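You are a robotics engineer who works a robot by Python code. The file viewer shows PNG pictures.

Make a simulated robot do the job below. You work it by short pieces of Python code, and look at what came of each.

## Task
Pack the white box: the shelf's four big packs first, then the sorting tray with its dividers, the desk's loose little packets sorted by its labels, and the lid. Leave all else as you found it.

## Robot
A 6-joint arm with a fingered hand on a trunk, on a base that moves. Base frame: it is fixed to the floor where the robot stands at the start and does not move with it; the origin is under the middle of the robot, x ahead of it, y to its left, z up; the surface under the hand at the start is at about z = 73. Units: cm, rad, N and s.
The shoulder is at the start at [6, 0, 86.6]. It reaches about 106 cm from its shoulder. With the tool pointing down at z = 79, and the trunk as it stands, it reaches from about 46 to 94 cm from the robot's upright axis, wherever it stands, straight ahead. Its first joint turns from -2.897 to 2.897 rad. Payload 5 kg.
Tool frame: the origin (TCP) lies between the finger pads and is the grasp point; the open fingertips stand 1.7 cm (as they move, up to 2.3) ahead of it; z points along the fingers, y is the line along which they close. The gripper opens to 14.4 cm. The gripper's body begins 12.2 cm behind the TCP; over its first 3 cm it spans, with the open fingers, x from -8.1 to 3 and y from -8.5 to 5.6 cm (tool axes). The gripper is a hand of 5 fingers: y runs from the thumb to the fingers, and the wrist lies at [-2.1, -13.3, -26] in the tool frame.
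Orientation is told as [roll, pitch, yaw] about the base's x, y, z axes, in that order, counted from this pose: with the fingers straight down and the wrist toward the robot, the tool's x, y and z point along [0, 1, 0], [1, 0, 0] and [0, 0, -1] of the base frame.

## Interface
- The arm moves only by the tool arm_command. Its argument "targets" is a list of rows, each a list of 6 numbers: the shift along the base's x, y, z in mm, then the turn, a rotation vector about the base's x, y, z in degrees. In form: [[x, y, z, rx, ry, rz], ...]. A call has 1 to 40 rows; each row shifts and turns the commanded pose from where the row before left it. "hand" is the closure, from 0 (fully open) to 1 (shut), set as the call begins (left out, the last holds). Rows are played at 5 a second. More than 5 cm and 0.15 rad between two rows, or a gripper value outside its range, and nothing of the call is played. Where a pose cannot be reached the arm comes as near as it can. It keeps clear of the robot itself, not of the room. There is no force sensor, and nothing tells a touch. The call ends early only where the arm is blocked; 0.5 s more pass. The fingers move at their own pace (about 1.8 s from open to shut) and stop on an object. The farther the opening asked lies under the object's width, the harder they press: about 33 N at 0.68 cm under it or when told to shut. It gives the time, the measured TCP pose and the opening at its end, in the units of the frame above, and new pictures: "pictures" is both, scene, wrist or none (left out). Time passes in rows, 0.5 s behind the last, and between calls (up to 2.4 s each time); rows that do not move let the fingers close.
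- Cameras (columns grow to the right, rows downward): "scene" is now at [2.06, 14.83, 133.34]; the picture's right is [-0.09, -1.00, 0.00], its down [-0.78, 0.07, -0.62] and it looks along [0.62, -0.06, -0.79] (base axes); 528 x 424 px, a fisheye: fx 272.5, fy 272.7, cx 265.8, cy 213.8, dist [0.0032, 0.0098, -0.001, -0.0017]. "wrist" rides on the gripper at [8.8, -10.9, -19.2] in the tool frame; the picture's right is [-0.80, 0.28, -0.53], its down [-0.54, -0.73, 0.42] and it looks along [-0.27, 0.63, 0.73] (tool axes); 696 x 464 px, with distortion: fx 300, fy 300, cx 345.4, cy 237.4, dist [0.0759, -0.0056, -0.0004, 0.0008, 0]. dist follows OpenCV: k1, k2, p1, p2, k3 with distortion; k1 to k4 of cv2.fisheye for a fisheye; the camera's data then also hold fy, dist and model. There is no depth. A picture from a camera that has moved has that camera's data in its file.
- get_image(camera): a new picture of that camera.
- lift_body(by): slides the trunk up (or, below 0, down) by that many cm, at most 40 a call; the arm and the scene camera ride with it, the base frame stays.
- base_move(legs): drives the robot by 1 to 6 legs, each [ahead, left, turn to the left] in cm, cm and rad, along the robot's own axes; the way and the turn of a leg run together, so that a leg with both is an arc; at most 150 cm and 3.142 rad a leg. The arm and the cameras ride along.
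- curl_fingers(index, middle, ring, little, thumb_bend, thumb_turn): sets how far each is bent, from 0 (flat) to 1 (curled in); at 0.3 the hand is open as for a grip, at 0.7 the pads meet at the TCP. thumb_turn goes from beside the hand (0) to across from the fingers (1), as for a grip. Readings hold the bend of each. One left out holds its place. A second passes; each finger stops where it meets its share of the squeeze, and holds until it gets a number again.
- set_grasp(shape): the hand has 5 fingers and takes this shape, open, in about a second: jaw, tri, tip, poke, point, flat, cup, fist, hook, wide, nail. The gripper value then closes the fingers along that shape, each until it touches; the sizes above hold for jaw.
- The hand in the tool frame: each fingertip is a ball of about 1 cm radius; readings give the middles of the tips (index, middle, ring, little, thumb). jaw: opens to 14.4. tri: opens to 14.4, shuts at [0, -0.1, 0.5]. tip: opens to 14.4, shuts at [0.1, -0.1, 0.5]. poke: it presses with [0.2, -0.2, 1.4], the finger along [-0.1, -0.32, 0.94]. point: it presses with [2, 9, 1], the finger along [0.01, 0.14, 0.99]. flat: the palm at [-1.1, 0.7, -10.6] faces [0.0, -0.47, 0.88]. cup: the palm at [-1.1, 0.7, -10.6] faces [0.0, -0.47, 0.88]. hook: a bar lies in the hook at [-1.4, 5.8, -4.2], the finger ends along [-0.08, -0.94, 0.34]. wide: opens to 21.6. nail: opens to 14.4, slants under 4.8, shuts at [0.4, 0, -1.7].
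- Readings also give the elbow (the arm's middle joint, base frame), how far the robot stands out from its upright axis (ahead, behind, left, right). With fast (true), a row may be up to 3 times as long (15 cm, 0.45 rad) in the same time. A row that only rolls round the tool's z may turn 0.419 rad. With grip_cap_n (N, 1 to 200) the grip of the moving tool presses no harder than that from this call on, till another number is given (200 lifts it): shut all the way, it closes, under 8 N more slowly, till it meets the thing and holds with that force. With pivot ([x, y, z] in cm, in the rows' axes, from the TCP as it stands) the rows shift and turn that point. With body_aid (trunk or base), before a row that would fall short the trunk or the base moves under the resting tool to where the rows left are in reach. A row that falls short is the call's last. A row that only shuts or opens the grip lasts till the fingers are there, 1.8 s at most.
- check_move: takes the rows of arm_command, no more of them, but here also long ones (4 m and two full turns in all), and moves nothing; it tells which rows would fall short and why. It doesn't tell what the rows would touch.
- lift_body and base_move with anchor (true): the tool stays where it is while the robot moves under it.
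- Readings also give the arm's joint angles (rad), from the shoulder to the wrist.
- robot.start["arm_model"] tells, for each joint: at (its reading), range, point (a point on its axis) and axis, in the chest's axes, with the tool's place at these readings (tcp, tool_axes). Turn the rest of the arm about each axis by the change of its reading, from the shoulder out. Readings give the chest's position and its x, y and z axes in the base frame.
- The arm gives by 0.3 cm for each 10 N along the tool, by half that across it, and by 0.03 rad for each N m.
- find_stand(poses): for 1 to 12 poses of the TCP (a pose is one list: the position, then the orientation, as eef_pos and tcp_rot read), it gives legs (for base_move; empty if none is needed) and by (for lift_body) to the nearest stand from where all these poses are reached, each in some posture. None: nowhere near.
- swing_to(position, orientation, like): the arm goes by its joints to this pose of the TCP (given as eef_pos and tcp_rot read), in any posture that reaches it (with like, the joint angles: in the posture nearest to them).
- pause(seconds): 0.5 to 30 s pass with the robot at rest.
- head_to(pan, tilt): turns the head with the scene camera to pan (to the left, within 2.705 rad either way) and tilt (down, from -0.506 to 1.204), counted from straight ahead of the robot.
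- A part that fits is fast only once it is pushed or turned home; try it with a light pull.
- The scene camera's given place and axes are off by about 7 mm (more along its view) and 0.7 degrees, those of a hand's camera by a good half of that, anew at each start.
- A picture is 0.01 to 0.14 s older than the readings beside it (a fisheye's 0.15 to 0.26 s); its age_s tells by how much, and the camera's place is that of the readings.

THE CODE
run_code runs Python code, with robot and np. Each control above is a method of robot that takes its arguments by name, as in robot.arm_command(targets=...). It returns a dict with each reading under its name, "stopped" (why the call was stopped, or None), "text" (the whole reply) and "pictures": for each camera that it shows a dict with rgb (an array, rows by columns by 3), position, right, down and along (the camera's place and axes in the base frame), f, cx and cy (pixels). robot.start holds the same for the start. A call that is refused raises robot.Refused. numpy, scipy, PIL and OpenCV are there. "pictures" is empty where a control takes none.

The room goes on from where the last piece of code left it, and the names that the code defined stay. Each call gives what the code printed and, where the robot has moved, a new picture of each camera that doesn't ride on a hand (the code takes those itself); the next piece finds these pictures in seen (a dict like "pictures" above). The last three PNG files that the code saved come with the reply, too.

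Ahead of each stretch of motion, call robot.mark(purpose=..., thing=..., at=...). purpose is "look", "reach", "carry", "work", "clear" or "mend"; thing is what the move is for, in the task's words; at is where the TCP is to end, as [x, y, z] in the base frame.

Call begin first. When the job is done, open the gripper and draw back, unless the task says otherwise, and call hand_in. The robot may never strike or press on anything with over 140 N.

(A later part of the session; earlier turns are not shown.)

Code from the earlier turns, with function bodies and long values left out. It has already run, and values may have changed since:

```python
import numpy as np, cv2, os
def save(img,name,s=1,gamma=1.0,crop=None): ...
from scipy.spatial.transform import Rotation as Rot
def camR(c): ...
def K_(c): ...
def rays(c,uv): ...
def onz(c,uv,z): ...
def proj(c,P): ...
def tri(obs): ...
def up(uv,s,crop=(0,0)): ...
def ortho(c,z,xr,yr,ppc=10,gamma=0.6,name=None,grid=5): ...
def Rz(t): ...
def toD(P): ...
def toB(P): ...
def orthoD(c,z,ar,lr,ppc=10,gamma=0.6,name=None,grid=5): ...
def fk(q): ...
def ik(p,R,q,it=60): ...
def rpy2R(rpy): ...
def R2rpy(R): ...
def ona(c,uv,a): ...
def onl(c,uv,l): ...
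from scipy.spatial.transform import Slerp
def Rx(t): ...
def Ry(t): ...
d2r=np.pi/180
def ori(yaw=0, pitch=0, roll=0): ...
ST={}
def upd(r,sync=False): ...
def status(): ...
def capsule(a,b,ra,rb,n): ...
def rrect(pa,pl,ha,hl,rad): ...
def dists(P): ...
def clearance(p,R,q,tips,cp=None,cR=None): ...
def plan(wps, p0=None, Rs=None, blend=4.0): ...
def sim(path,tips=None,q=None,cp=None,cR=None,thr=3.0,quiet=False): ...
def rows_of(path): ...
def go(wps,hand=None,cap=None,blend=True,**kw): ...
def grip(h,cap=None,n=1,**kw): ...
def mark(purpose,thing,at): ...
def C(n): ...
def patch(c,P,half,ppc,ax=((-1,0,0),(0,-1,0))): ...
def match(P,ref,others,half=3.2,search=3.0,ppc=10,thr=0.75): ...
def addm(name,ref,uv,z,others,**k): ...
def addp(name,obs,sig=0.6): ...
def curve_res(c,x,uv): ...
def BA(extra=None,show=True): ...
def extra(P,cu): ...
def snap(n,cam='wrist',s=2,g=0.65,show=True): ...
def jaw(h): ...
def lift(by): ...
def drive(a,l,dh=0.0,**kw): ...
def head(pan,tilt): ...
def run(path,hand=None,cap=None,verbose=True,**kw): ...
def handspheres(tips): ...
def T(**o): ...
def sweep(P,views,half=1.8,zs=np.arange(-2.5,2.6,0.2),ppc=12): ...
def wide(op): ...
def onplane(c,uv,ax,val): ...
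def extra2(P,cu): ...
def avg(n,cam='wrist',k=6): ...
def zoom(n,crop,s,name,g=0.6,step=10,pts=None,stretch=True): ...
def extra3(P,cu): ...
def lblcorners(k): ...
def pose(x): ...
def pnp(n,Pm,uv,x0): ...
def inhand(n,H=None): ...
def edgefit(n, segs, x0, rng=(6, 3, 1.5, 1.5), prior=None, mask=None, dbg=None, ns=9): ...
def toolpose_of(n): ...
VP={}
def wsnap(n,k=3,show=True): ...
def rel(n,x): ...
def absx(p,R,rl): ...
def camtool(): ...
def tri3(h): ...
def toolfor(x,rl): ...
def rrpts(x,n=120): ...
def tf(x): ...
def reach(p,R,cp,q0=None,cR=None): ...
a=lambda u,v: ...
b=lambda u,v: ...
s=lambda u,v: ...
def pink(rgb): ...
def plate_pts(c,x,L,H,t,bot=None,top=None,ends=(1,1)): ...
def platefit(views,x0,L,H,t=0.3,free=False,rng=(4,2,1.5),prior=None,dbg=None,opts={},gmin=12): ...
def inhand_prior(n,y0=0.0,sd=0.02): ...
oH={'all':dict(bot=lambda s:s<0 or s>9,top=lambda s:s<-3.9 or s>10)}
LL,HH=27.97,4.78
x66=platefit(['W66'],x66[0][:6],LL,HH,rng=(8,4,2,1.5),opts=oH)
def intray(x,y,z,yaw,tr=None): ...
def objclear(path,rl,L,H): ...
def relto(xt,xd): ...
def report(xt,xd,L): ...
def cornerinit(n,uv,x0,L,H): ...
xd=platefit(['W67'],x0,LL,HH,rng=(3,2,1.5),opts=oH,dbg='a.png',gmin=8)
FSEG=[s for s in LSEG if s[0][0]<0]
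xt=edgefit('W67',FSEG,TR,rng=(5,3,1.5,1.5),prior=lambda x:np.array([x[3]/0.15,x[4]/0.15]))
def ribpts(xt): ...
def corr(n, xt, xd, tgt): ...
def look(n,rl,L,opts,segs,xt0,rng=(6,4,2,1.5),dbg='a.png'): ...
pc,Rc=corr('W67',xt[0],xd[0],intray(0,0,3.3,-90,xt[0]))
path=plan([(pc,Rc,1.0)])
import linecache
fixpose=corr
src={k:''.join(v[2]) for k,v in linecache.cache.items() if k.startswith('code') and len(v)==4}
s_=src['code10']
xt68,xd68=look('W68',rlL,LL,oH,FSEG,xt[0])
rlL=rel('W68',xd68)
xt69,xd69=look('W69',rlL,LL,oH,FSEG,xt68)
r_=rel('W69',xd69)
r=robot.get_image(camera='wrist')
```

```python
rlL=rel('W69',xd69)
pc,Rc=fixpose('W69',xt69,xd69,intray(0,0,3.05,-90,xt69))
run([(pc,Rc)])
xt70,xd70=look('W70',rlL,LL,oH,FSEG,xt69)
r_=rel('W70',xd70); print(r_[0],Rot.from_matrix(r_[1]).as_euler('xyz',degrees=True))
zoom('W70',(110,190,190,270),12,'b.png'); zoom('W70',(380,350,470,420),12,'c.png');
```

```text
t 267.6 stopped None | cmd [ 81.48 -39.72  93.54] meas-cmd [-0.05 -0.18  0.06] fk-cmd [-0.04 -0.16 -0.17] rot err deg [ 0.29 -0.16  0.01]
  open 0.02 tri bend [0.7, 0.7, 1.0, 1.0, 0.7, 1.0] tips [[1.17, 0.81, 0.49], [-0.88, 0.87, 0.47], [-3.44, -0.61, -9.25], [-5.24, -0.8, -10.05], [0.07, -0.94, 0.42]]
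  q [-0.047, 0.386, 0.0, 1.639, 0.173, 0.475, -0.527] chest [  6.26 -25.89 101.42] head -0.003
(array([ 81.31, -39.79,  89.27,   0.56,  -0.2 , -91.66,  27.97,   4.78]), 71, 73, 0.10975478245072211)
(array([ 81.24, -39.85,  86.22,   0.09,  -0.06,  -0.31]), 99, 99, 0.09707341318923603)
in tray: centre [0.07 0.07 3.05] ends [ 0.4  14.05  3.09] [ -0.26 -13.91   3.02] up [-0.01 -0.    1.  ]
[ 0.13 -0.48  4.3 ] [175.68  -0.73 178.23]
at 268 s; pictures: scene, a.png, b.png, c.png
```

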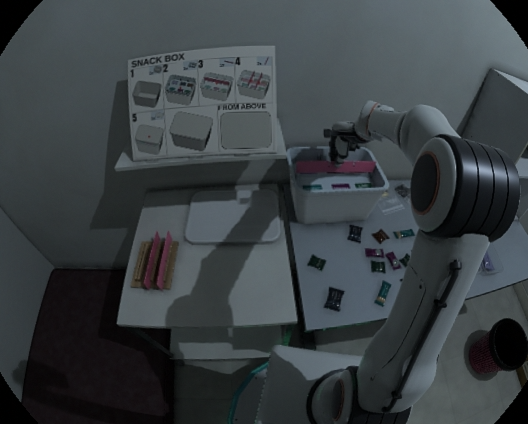

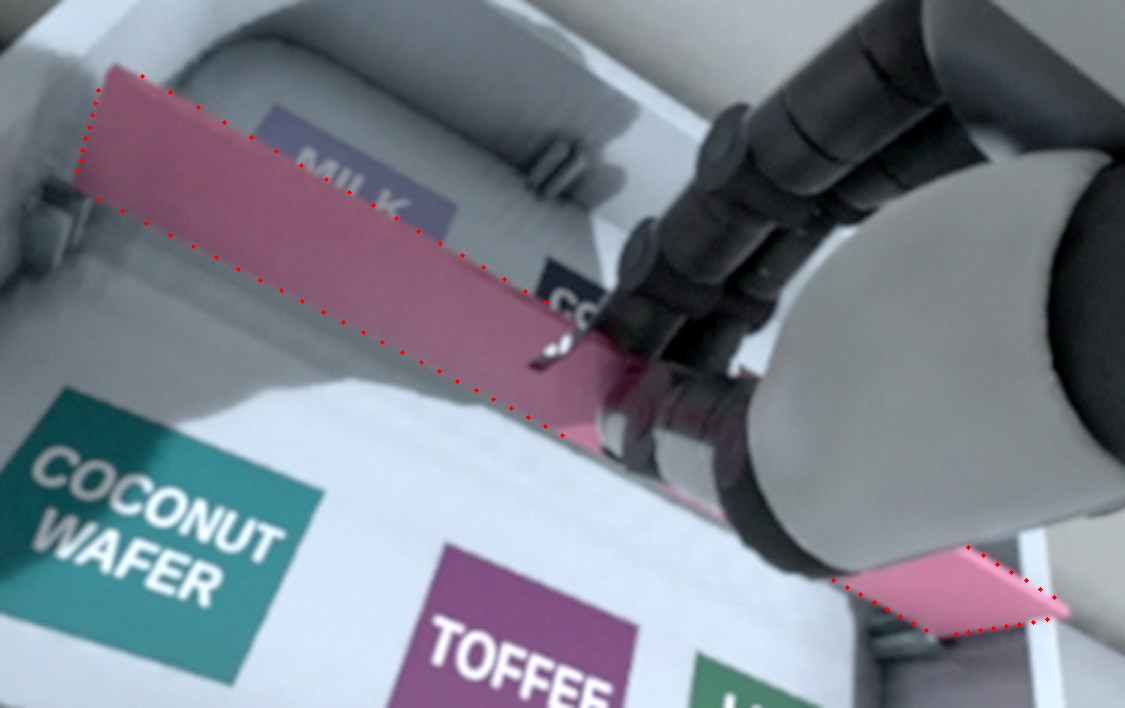

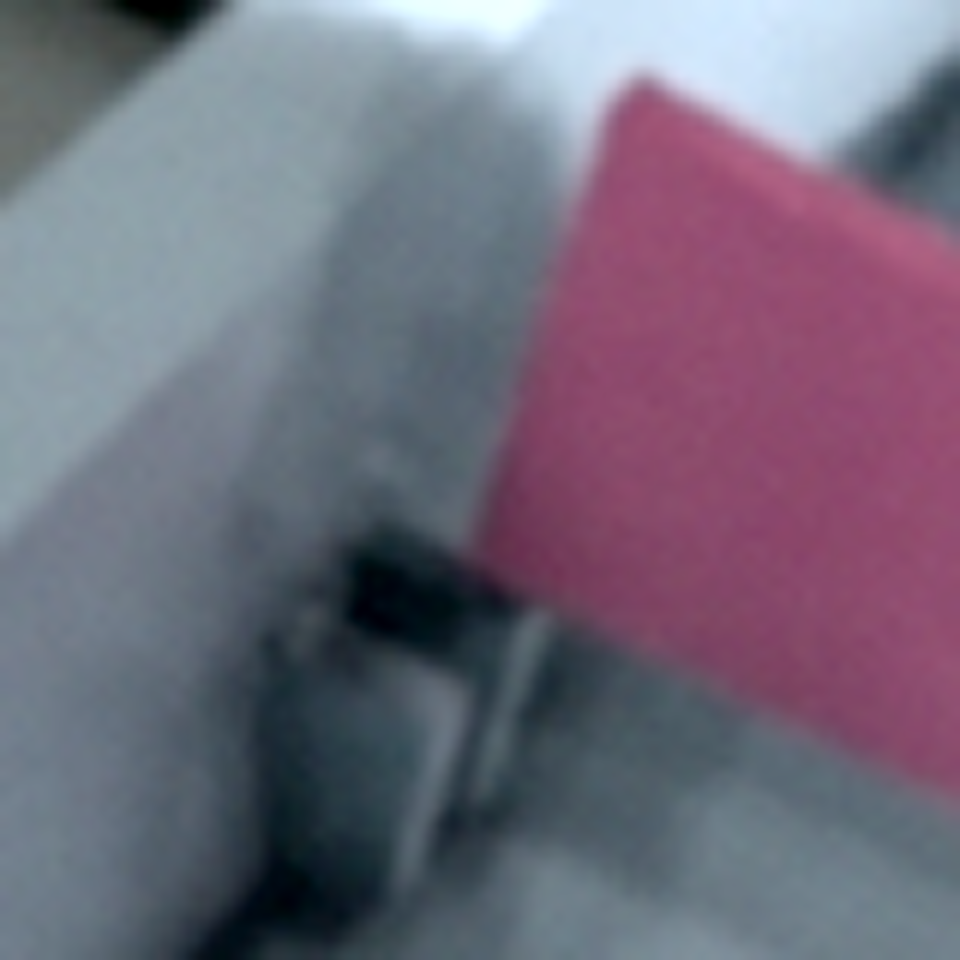

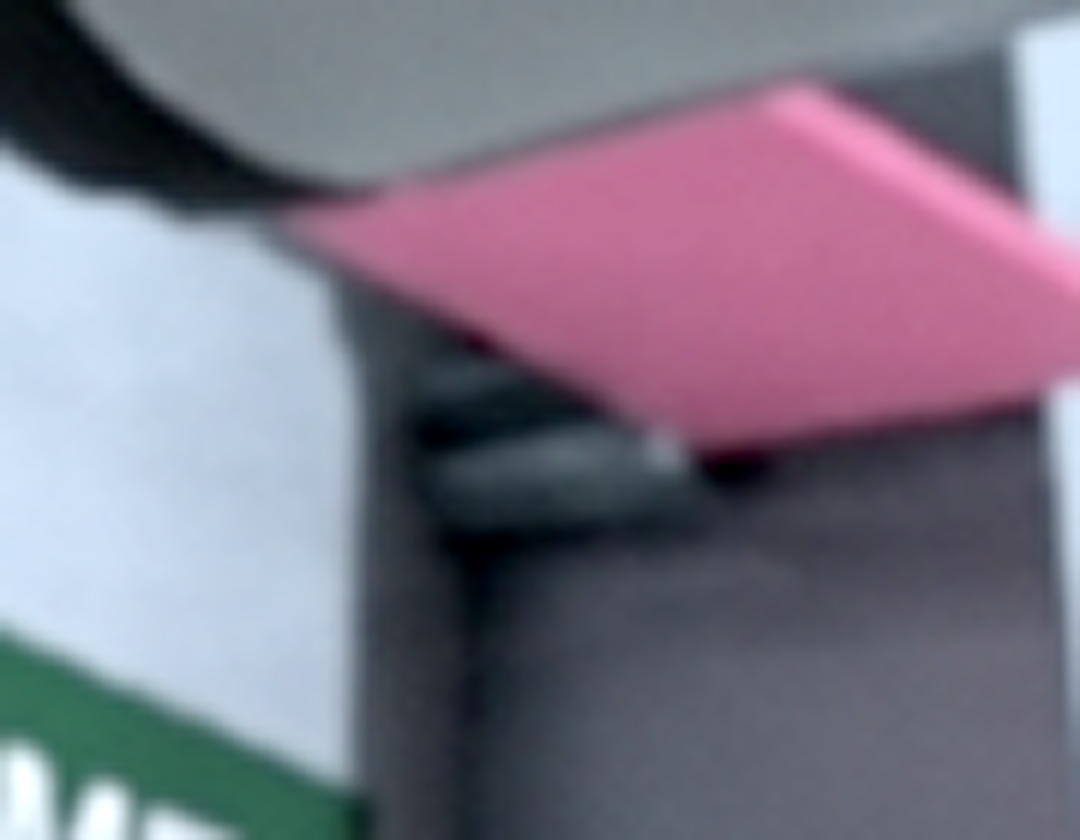

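```python
def ease(pc,Rc,n):
    sl=Slerp([0,1],Rot.from_matrix([ST['Rc'],Rc])); p0=ST['pc'].copy()
    return [(p0+(pc-p0)*s_,sl(s_).as_matrix()) for s_ in (0.5-0.5*np.cos(np.pi*np.arange(1,n+1)/n))]
rlL=rel('W70',xd70)
pc,Rc=fixpose('W70',xt70,xd70,intray(0,0,2.9,-90,xt70))
run(ease(pc,Rc,4))
xt71,xd71=look('W71',rlL,LL,oH,FSEG,xt70)
r_=rel('W71',xd71); print(r_[0],Rot.from_matrix(r_[1]).as_euler('xyz',degrees=True))
zoom('W71',(110,190,190,270),12,'b.png'); zoom('W71',(380,350,470,420),12,'c.png');
```

```text
t 268.9 stopped None | cmd [ 81.44 -39.78  93.39] meas-cmd [ 0.02 -0.07  0.02] fk-cmd [ 0.02 -0.17  0.05] rot err deg [ 0.   -0.04 -0.12]
  open 0.02 tri bend [0.7, 0.7, 1.0, 1.0, 0.7, 1.0] tips [[1.17, 0.81, 0.49], [-0.83, 0.89, 0.46], [-3.44, -0.61, -9.25], [-5.24, -0.8, -10.05], [0.07, -0.94, 0.42]]
  q [-0.045, 0.391, 0.0, 1.627, 0.178, 0.494, -0.567] chest [  6.27 -25.9  101.43] head -0.003
(array([ 81.21, -39.88,  89.12,  -0.52,  -0.03, -90.96,  27.97,   4.78]), 72, 73, 0.10680065217320878)
(array([ 81.22, -39.84,  86.12,   0.1 ,  -0.05,  -0.27]), 99, 99, 0.0928659700455141)
in tray: centre [-0.   -0.04  3.  ] ends [ 0.16 13.94  2.89] [ -0.17 -14.03   3.11] up [0.01 0.01 1.  ]
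[ 0.02 -0.56  4.26] [175.41  -0.54 178.75]
at 269 s; pictures: scene, a.png, b.png, c.png
```

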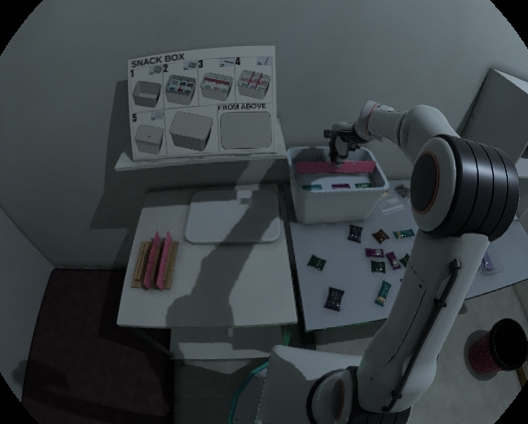

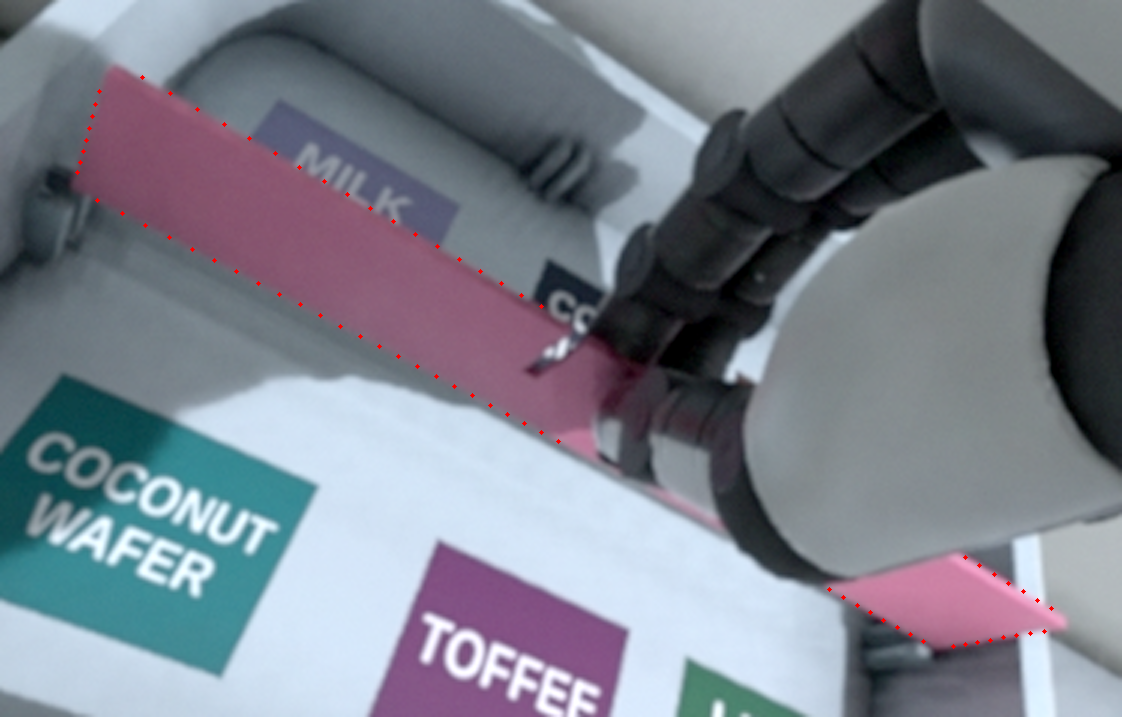

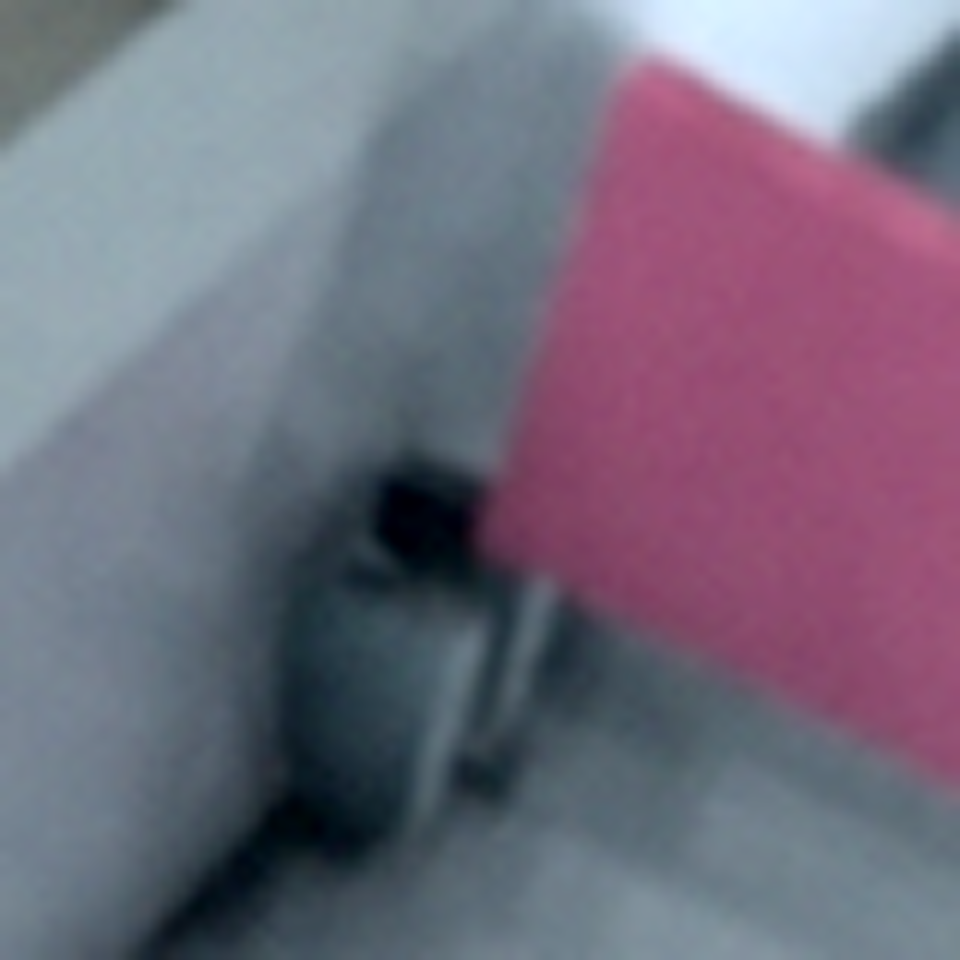

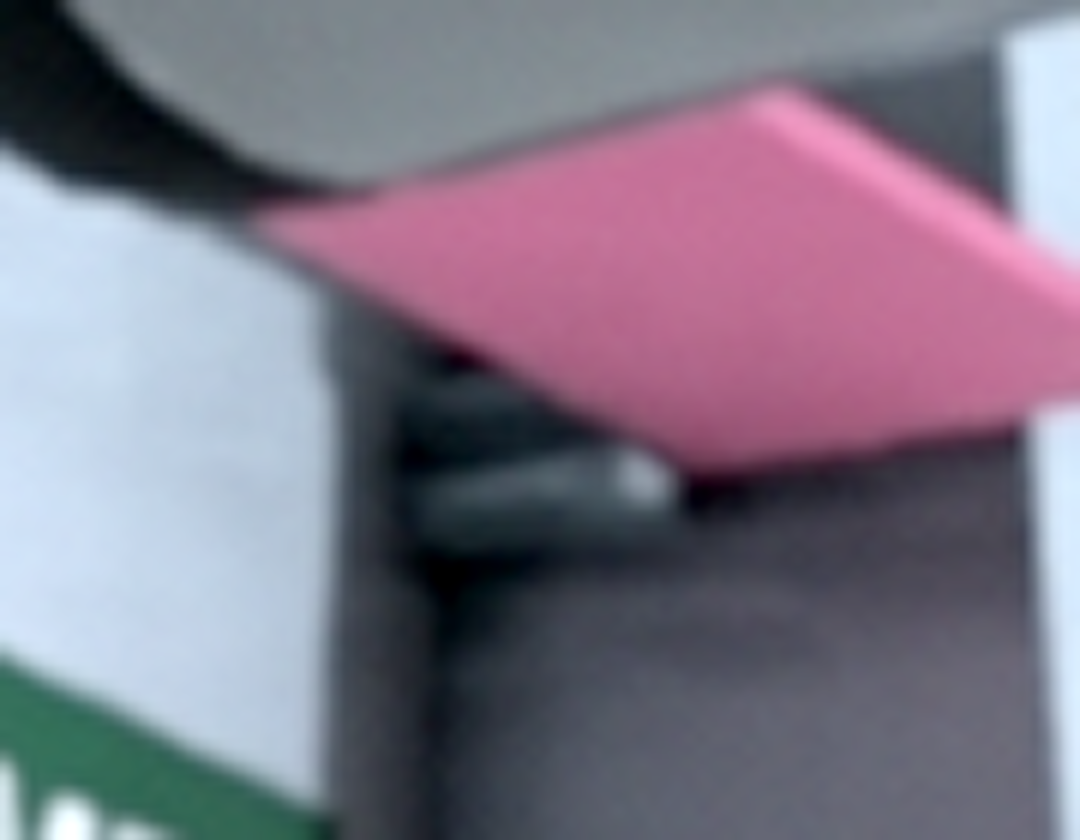

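```python
rlL=rel('W71',xd71)
pc,Rc=fixpose('W71',xt71,xd71,intray(0,0,1.5,-90.1,xt71))
p0=ST['pc'].copy()
path=[(np.r_[pc[:2],p0[2]+(pc[2]-p0[2])*s_],R_) for s_,R_ in zip((0.05,0.2,0.45,0.75,1.0),[ease(pc,Rc,2)[0][1]]+[Rc]*4)]
run(path)
xt72,xd72=look('W72',rlL,LL,oH,FSEG,xt71)
r_=rel('W72',xd72); print(r_[0],Rot.from_matrix(r_[1]).as_euler('xyz',degrees=True))
zoom('W72',(110,185,190,265),12,'b.png'); zoom('W72',(390,350,480,420),12,'c.png');
```

```text
t 270.5 stopped None | cmd [ 81.41 -39.77  91.89] meas-cmd [ 0.07 -0.04  0.08] fk-cmd [-0.03 -0.07 -0.01] rot err deg [ 0.11 -0.03 -0.15]
  open 0.02 tri bend [0.69, 0.71, 1.0, 1.0, 0.71, 1.0] tips [[1.31, 0.96, 0.63], [-1.86, 0.59, 0.47], [-3.44, -0.61, -9.25], [-5.24, -0.8, -10.05], [0.12, -0.88, 0.28]]
  q [-0.04, 0.405, 0.0, 1.649, 0.255, 0.459, -0.63] chest [  6.27 -25.9  101.43] head -0.003
Traceback (most recent call last):
  File "code106", line 7, in <module>
    xt72,xd72=look('W72',rlL,LL,oH,FSEG,xt71)
              ~~~~^^^^^^^^^^^^^^^^^^^^^^^^^^^
  File "code100", line 8, in look
    xd=platefit([n],absx(ST['p'],ST['R'],rl),L,HH,rng=rng,opts=opts,dbg=dbg,gmin=8)
  File "code93", line 46, in platefit
    x0_,y0_=np.maximum(u.min(0)-25,0).astype(int); x1_,y1_=np.minimum(u.max(0)+25,c['rgb'].shape[1::-1]).astype(int)
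                       ~~~~~^^^
ValueError: zero-size array to reduction operation minimum which has no identity
at 270 s; pictures: scene
```

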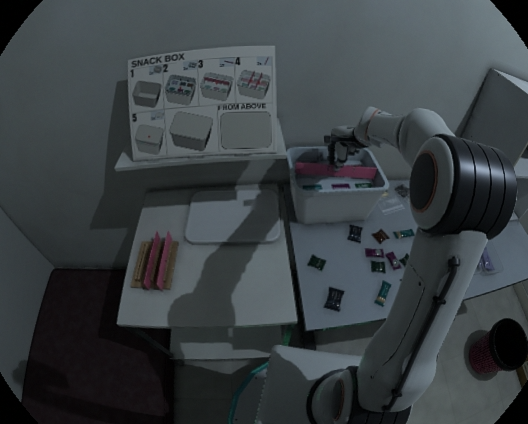

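```python
zoom('W72',(100,160,520,464),3,'a.png'); zoom('W72',(110,175,200,265),11,'b.png'); zoom('W72',(380,350,490,440),11,'c.png');
```

```text
at 270 s; pictures: a.png, b.png, c.png
```

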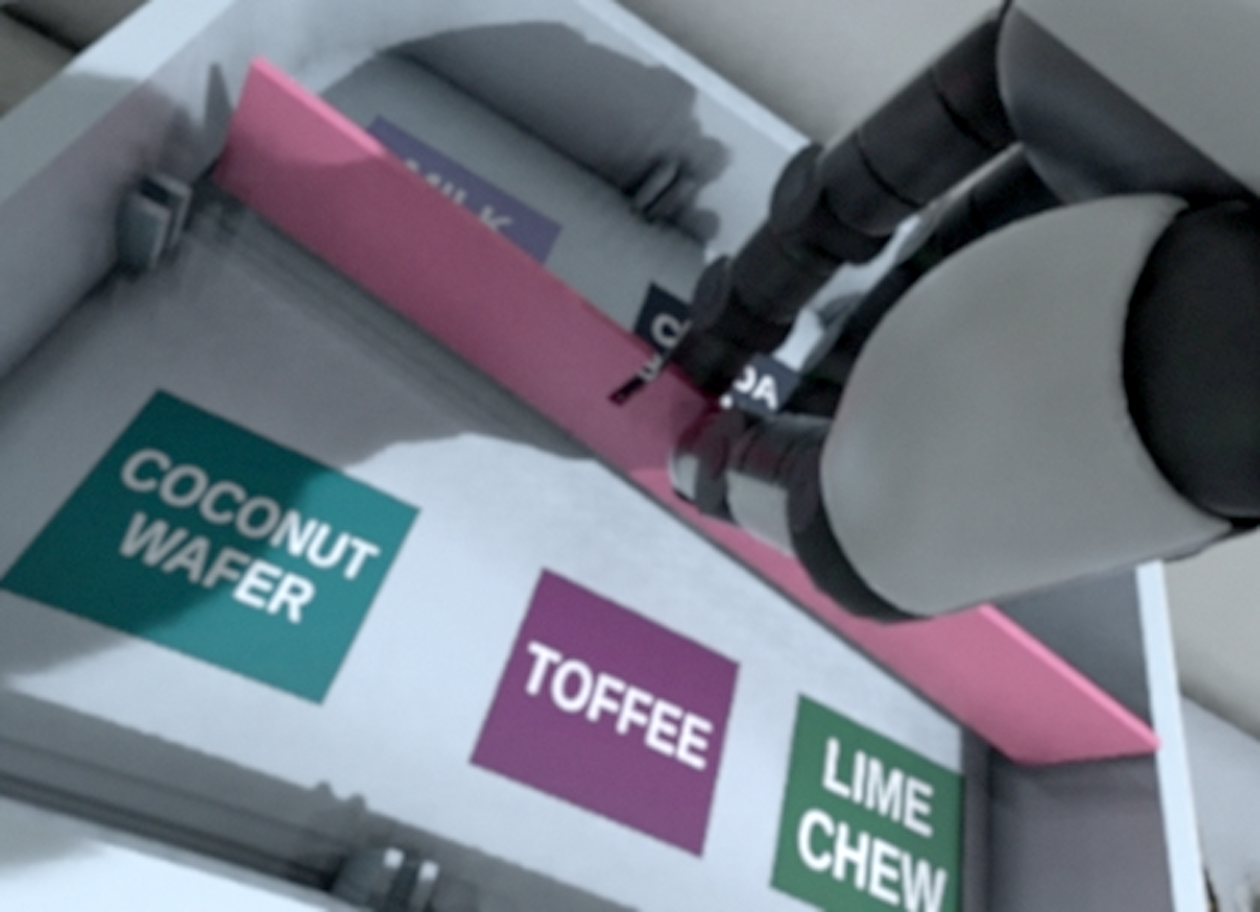

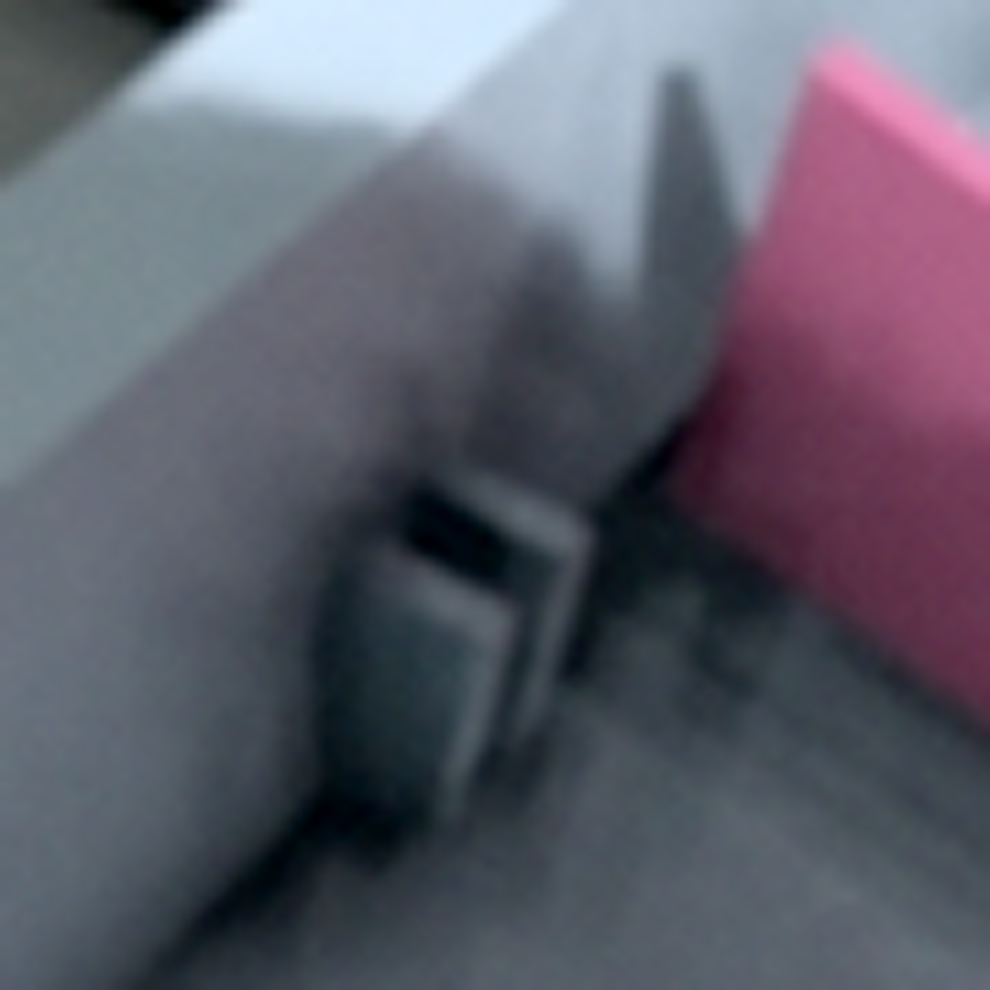

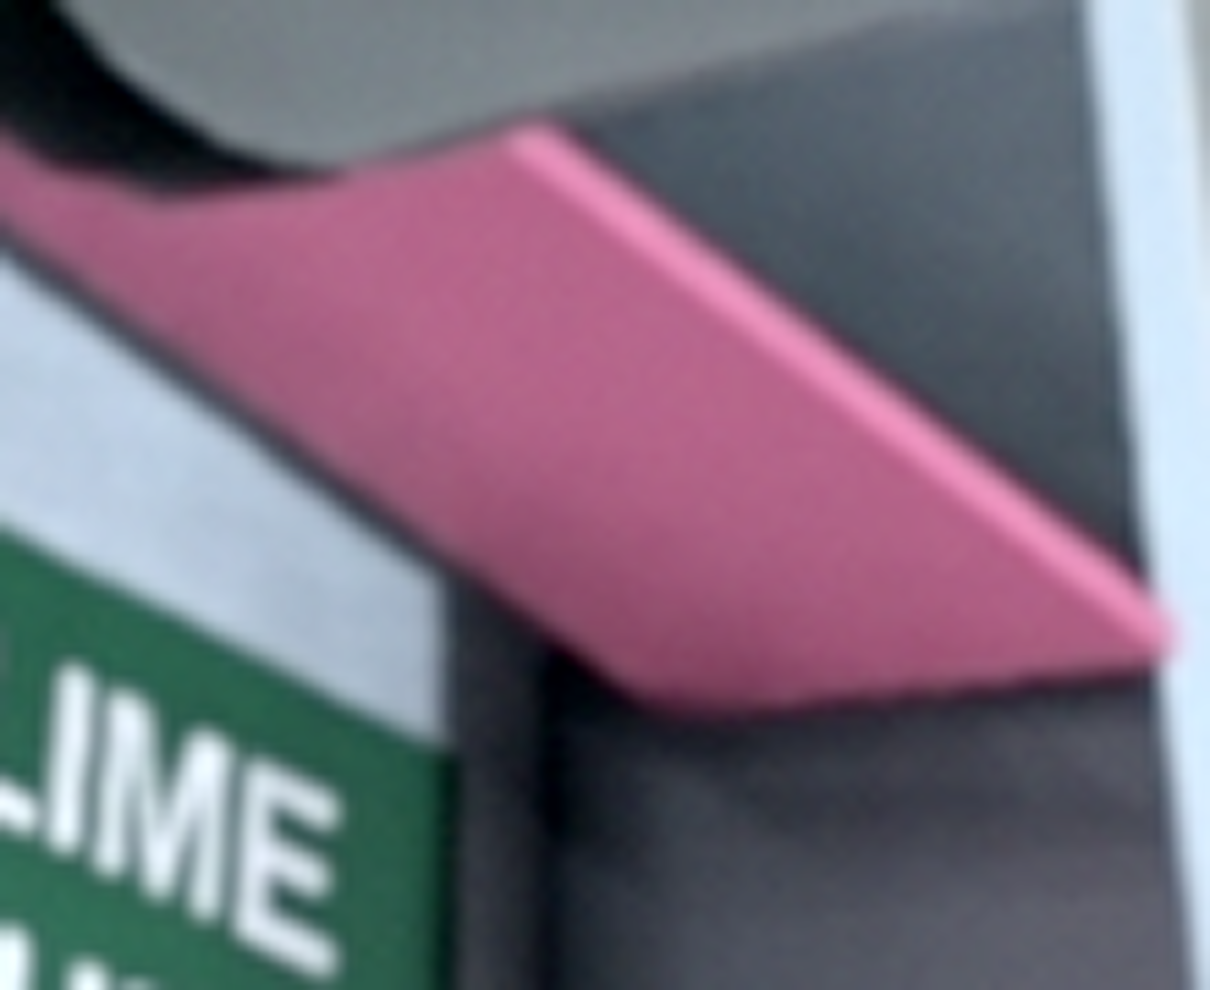

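```python
x0=cornerinit('W72',up([(260,57),(210,178),(1160,745),(1022,765)],3,(100,160)),absx(ST['p'],ST['R'],rlL),LL,HH)
xd72=platefit(['W72'],x0,LL,HH,rng=(3,2,1.5),opts=oH,dbg='a.png',gmin=8); print(xd72); xd72=xd72[0]
xt72=edgefit('W72',FSEG,xt71,rng=(4,3,1.5,1.5),prior=lambda x:np.array([x[3]/0.15,x[4]/0.15]))[0]; print(xt72)
report(xt72,xd72,LL)
r_=rel('W72',xd72); print(r_[0],Rot.from_matrix(r_[1]).as_euler('xyz',degrees=True))
print(ST['r']['text'])
```

```text
(array([ 81.13, -39.99,  87.75,  -1.53,  -0.26, -99.2 ,  27.97,   4.78]), 72, 73, 0.11257916465646307, array([0.02, 0.02, 0.03, 0.29, 0.14, 0.17, 0.  , 0.  ]))
[ 81.3  -39.96  86.19   0.16  -0.07  -0.28]
in tray: centre [-0.16 -0.03  1.56] ends [ 2.   13.79  1.23] [ -2.33 -13.84   1.88] up [0.02 0.02 1.  ]
[-0.18 -0.69  4.18] [ 174.67    1.55 -172.6 ]
clock: 270.5
eef_pos: [89.41, -15.18, 91.97]
tcp_rot: [-0.004, -0.081, 0.257]
opening: 0.02
shape: tri
bend: [0.69, 0.71, 1.0, 1.0, 0.71, 1.0]
fingertips: [[1.31, 0.96, 0.63], [-1.86, 0.59, 0.47], [-3.44, -0.61, -9.25], [-5.24, -0.8, -10.05], [0.12, -0.88, 0.28]]
joint angles: [-0.04, 0.405, 0.0, 1.649, 0.255, 0.459, -0.63]
elbow: [36.54, -22.63, 132.21]
joints allow a turn about the tool's z of: [0.0, -1.571]
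trunk travel left (down, up): [-42.4, 16.6]
robot x, y, heading: [13.58, -23.17, -0.003]
stands out: [82.8, 31.9, 31.9, 31.9]
chest position: [13.33, -23.08, 101.43]
chest axes: [[1.0, -0.0031, -0.0014], [0.0031, 1.0, -0.0005], [0.0014, 0.0005, 1.0]]
head pan, tilt: [0.202, 0.85]
at 270 s; pictures: a.png
```

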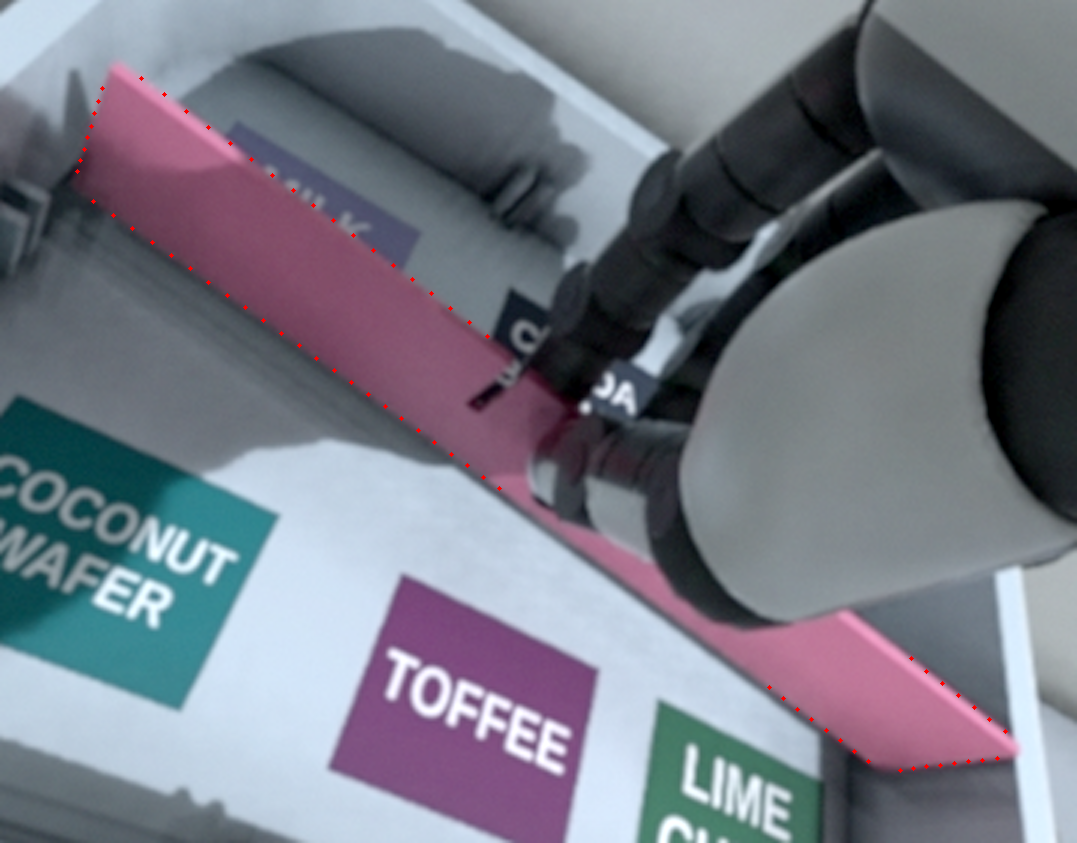

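```python
rlL=rel('W72',xd72)
def tilted(x,y,z,yaw,tilt,tr):
    # tilt>0: the plate's -x end is lower
    p,R=pose(tr); return np.r_[p+R@np.array([x,y,z]),Rot.from_matrix(R@Rz(yaw*d2r)@Ry(-tilt*d2r)).as_rotvec()/d2r]
pc,Rc=fixpose('W72',xt72,xd72,tilted(0,0,3.9,-90,3.0,xt72))
p0=ST['pc'].copy(); R0_=ST['Rc']
e=ease(pc,Rc,8); zz=[0.25,0.6,0.9,1,1,1,1,1,1,1]
path=[(np.r_[(p0 if i<2 else e[i-2][0])[:2],p0[2]+(pc[2]-p0[2])*zz[i]],R0_ if i<2 else e[i-2][1]) for i in range(10)]
sim(path,tips=tri3(1))
mark('mend','long divider',pc)
run(path)
def look(n,rl,L,opts,segs,xt0,dbg='a.png',snapit=True):
    if snapit: wsnap(n,show=False)
    x0=absx(*VP[n],rl); best=None
    for dy in (0,3,-3,6,-6,9,-9):
        p,R=pose(x0); x=np.r_[p,Rot.from_matrix(Rz(dy*d2r)@R).as_rotvec()/d2r]
        pri=lambda y:np.r_[(y[:3]-x[:3])/1.0,(y[3:6]-x[3:6])/5]
        try: o=platefit([n],x,L,HH,rng=(6,4,2,1.5),opts=opts,gmin=8,prior=pri)
        except Exception as ex: continue
        if best is None or o[1]>best[1]: best=o
        if o[1]>0.92*o[2] and o[1]>=look.need: break
    xd=platefit([n],best[0][:6],L,HH,rng=(2,1.5),opts=opts,gmin=8,dbg=dbg)
    xt=edgefit(n,segs,xt0,rng=(4,3,1.5,1.5),prior=lambda x:np.array([x[3]/0.15,x[4]/0.15])); print(xd[:4]); print(xt); report(xt[0],xd[0],L)
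    r_=rel(n,xd[0]); print('in hand',r_[0],Rot.from_matrix(r_[1]).as_euler('xyz',degrees=True))
    return xt[0],xd[0]
look.need=68
xt73,xd73=look('W73',rlL,LL,oH,FSEG,xt72)
```

```text
rows 10 ikerr 0.00 qend [-0.02  0.4   1.6   0.38  0.57 -0.94] margin [2.82 1.65 0.92 2.49 2.29 2.06] maxdq 0.07 min|q6| 0.46
   close: []
t 272.8 stopped None | cmd [ 81.49 -39.57  94.23] meas-cmd [-0.11 -0.11  0.04] fk-cmd [ 0.01 -0.13  0.04] rot err deg [-0.18 -0.04 -0.04]
  open 0.02 tri bend [0.7, 0.7, 1.0, 1.0, 0.7, 1.0] tips [[1.17, 0.94, 0.56], [-1.04, 0.82, 0.48], [-3.44, -0.61, -9.25], [-5.24, -0.8, -10.05], [0.14, -0.83, 0.36]]
  q [-0.014, 0.396, 0.0, 1.604, 0.384, 0.571, -0.951] chest [  6.27 -25.9  101.42] head -0.003
(array([ 81.25, -39.92,  89.99,  -2.08,  -1.8 , -86.06,  27.97,   4.78]), 73, 73, 0.09427918833280771)
(array([ 81.25, -39.94,  86.17,   0.12,  -0.03,  -0.27]), 91, 91, 0.05760575377501202)
in tray: centre [0.   0.02 3.82] ends [-1.02 13.96  3.18] [  1.03 -13.91   4.45] up [0.   0.05 1.  ]
in hand [-0.05 -0.54  4.26] [ 174.44    0.51 -176.62]
at 273 s; pictures: scene, a.png
```

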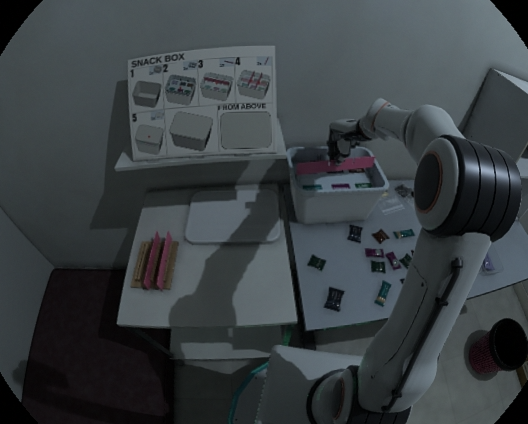

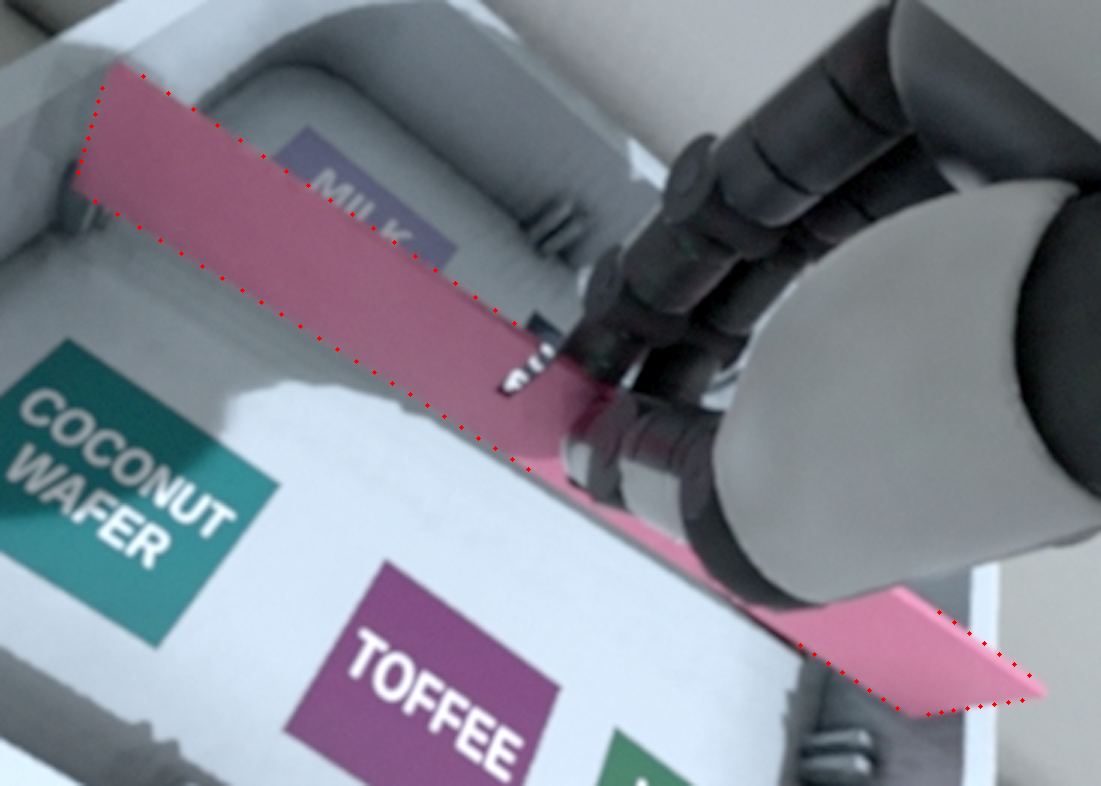

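```python
rlL=rel('W73',xd73)
pc,Rc=fixpose('W73',xt73,xd73,tilted(0,0,3.8,-90,3.0,xt73))
run(ease(pc,Rc,6),cap=9)
xt74,xd74=look('W74',rlL,LL,oH,FSEG,xt73)
```

```text
t 274.5 stopped None | cmd [ 81.48 -39.57  94.21] meas-cmd [0.02 0.02 0.01] fk-cmd [-0.11 -0.04 -0.1 ] rot err deg [ 0.22  0.16 -0.04]
  open 0.02 tri bend [0.69, 0.7, 1.0, 1.0, 0.7, 1.0] tips [[1.17, 0.94, 0.56], [-1.39, 0.8, 0.5], [-3.44, -0.61, -9.25], [-5.24, -0.8, -10.05], [-0.11, -1.06, 0.39]]
  q [-0.035, 0.382, 0.0, 1.627, 0.288, 0.517, -0.77] chest [  6.26 -25.9  101.42] head -0.003
(array([ 81.28, -40.04,  89.98,  -2.4 ,  -2.56, -87.91,  27.97,   4.78]), 73, 73, 0.08598128973358482)
(array([ 81.33, -39.93,  86.17,   0.16,  -0.03,  -0.21]), 94, 94, 0.08213690083204925)
in tray: centre [-0.04 -0.1   3.8 ] ends [-0.6  13.85  2.99] [  0.51 -14.05   4.62] up [-0.    0.06  1.  ]
in hand [-0.3  -0.64  4.22] [ 174.72    0.99 -178.99]
at 274 s; pictures: scene, a.png
```

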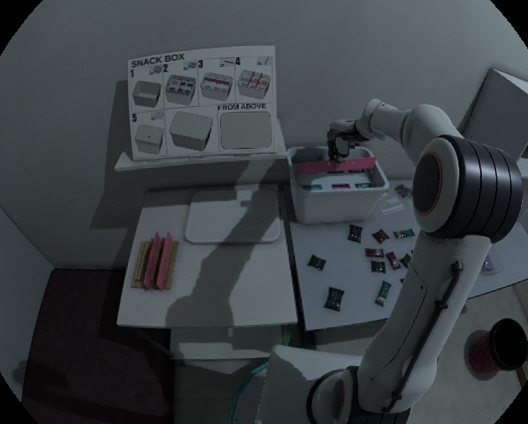

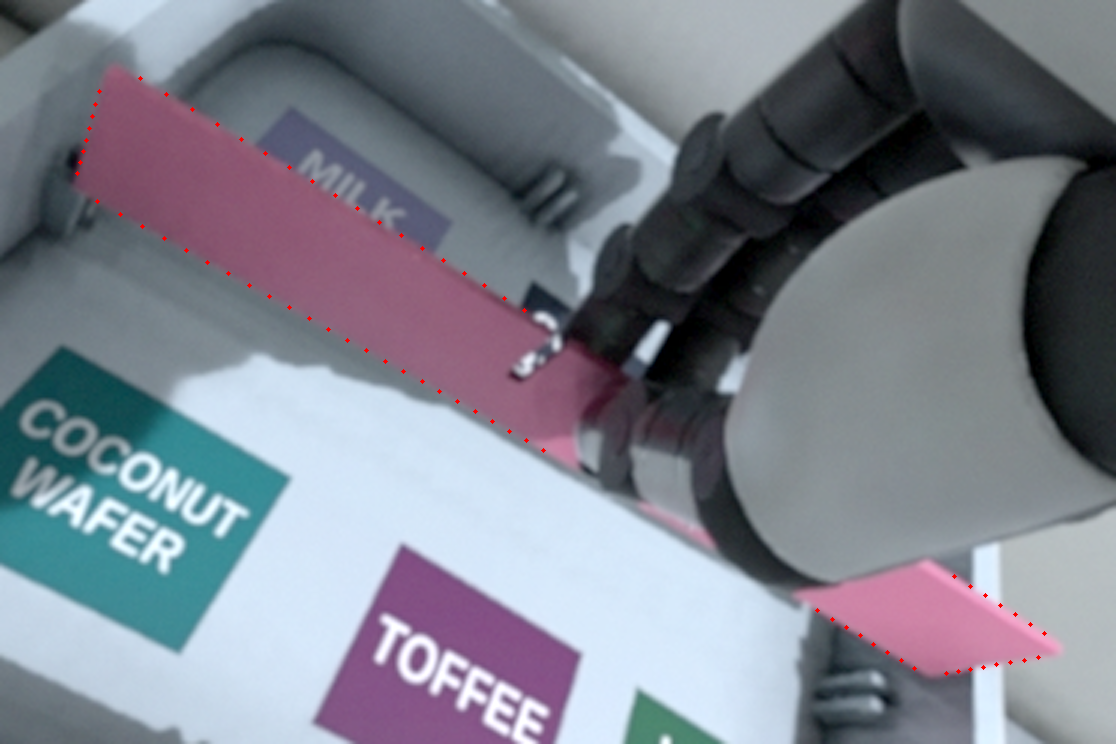

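```python
rlL=rel('W74',xd74)
pc,Rc=fixpose('W74',xt74,xd74,tilted(0,0,3.75,-90,3.0,xt74))
run(ease(pc,Rc,4))
xt75,xd75=look('W75',rlL,LL,oH,FSEG,xt74)
```

```text
t 275.6 stopped None | cmd [ 81.54 -39.51  94.16] meas-cmd [-0.02 -0.14 -0.05] fk-cmd [-0.01 -0.12  0.07] rot err deg [-0.11  0.31  0.06]
  open 0.02 tri bend [0.69, 0.7, 1.0, 1.0, 0.7, 1.0] tips [[1.17, 0.94, 0.56], [-1.29, 0.93, 0.65], [-3.44, -0.61, -9.25], [-5.24, -0.8, -10.05], [-0.11, -1.06, 0.39]]
  q [-0.045, 0.38, 0.0, 1.627, 0.227, 0.501, -0.672] chest [  6.26 -25.89 101.43] head -0.003
(array([ 81.32, -40.05,  89.95,  -2.44,  -2.03, -89.79,  27.97,   4.78]), 73, 73, 0.09865593900743114)
(array([ 81.25, -39.92,  86.26,   0.11,  -0.03,  -0.25]), 95, 95, 0.08500667458092963)
in tray: centre [ 0.07 -0.12  3.69] ends [-0.04 13.84  2.97] [  0.18 -14.09   4.41] up [0.   0.05 1.  ]
in hand [-0.23 -0.58  4.14] [ 174.59    0.63 -179.27]
at 276 s; pictures: scene, a.png
```

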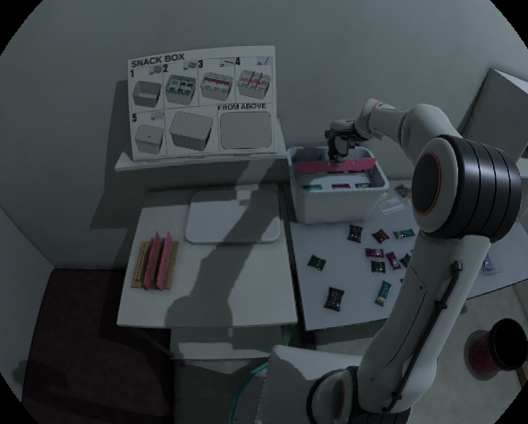

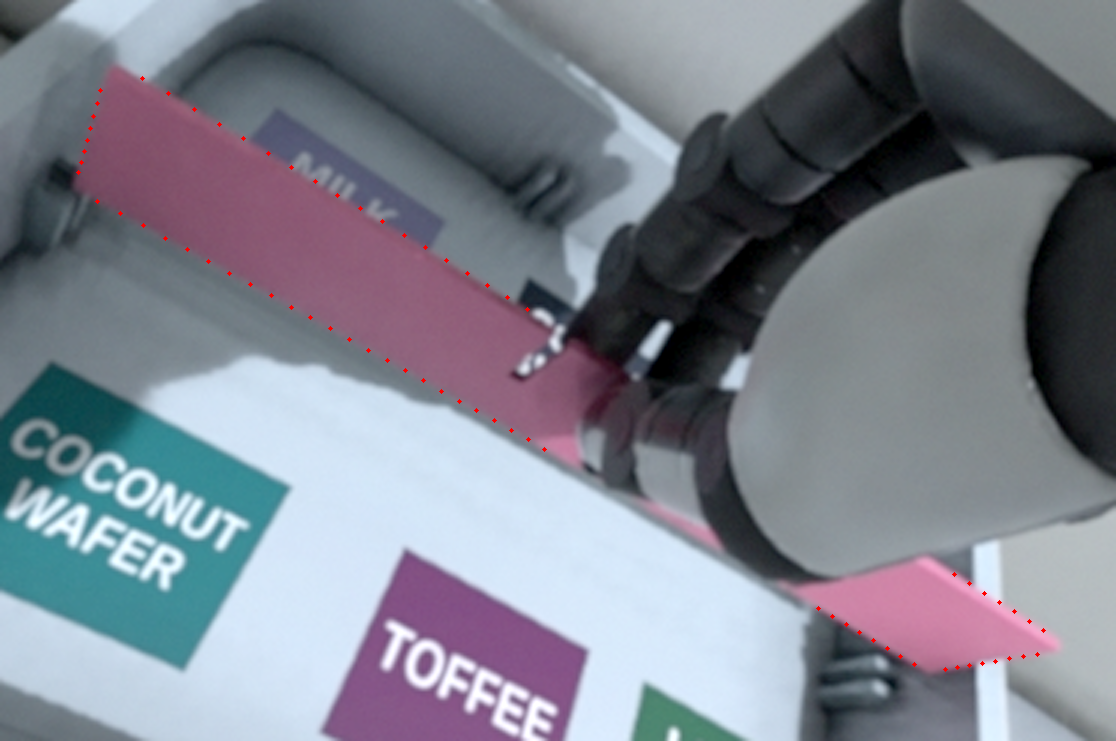

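```python
rlL=rel('W75',xd75)
pc,Rc=fixpose('W75',xt75,xd75,tilted(0.02,0,2.45,-90.2,3.0,xt75))
mark('carry','long divider',pc-[0,0,2.45])
run(ease(pc,Rc,3))
xt76,xd76=look('W76',rlL,LL,oH,FSEG,xt75)
zoom('W76',(110,185,190,265),12,'b.png'); zoom('W76',(390,350,480,420),12,'c.png');
```

```text
t 276.7 stopped None | cmd [ 81.48 -39.38  92.93] meas-cmd [-0.03 -0.08 -0.02] fk-cmd [-0.   -0.03 -0.05] rot err deg [-0.11  0.09  0.17]
  open 0.02 tri bend [0.69, 0.7, 1.0, 1.0, 0.7, 1.0] tips [[1.17, 0.94, 0.56], [-1.33, 0.96, 0.53], [-3.44, -0.61, -9.25], [-5.24, -0.8, -10.05], [-0.11, -1.06, 0.39]]
  q [-0.051, 0.386, 0.0, 1.656, 0.253, 0.45, -0.667] chest [  6.26 -25.9  101.43] head -0.003
(array([ 81.18, -39.92,  88.64,  -2.92,  -2.74, -91.08,  27.97,   4.78]), 72, 72, 0.11245184772184595)
(array([ 81.23, -39.92,  86.18,   0.09,  -0.07,  -0.31]), 95, 95, 0.09661281142933767)
in tray: centre [-0.04  0.01  2.46] ends [ 0.15 13.96  1.56] [ -0.24 -13.95   3.36] up [0.   0.06 1.  ]
in hand [-0.28 -0.69  4.23] [ 174.24    1.41 -178.58]
at 277 s; pictures: scene, a.png, b.png, c.png
```

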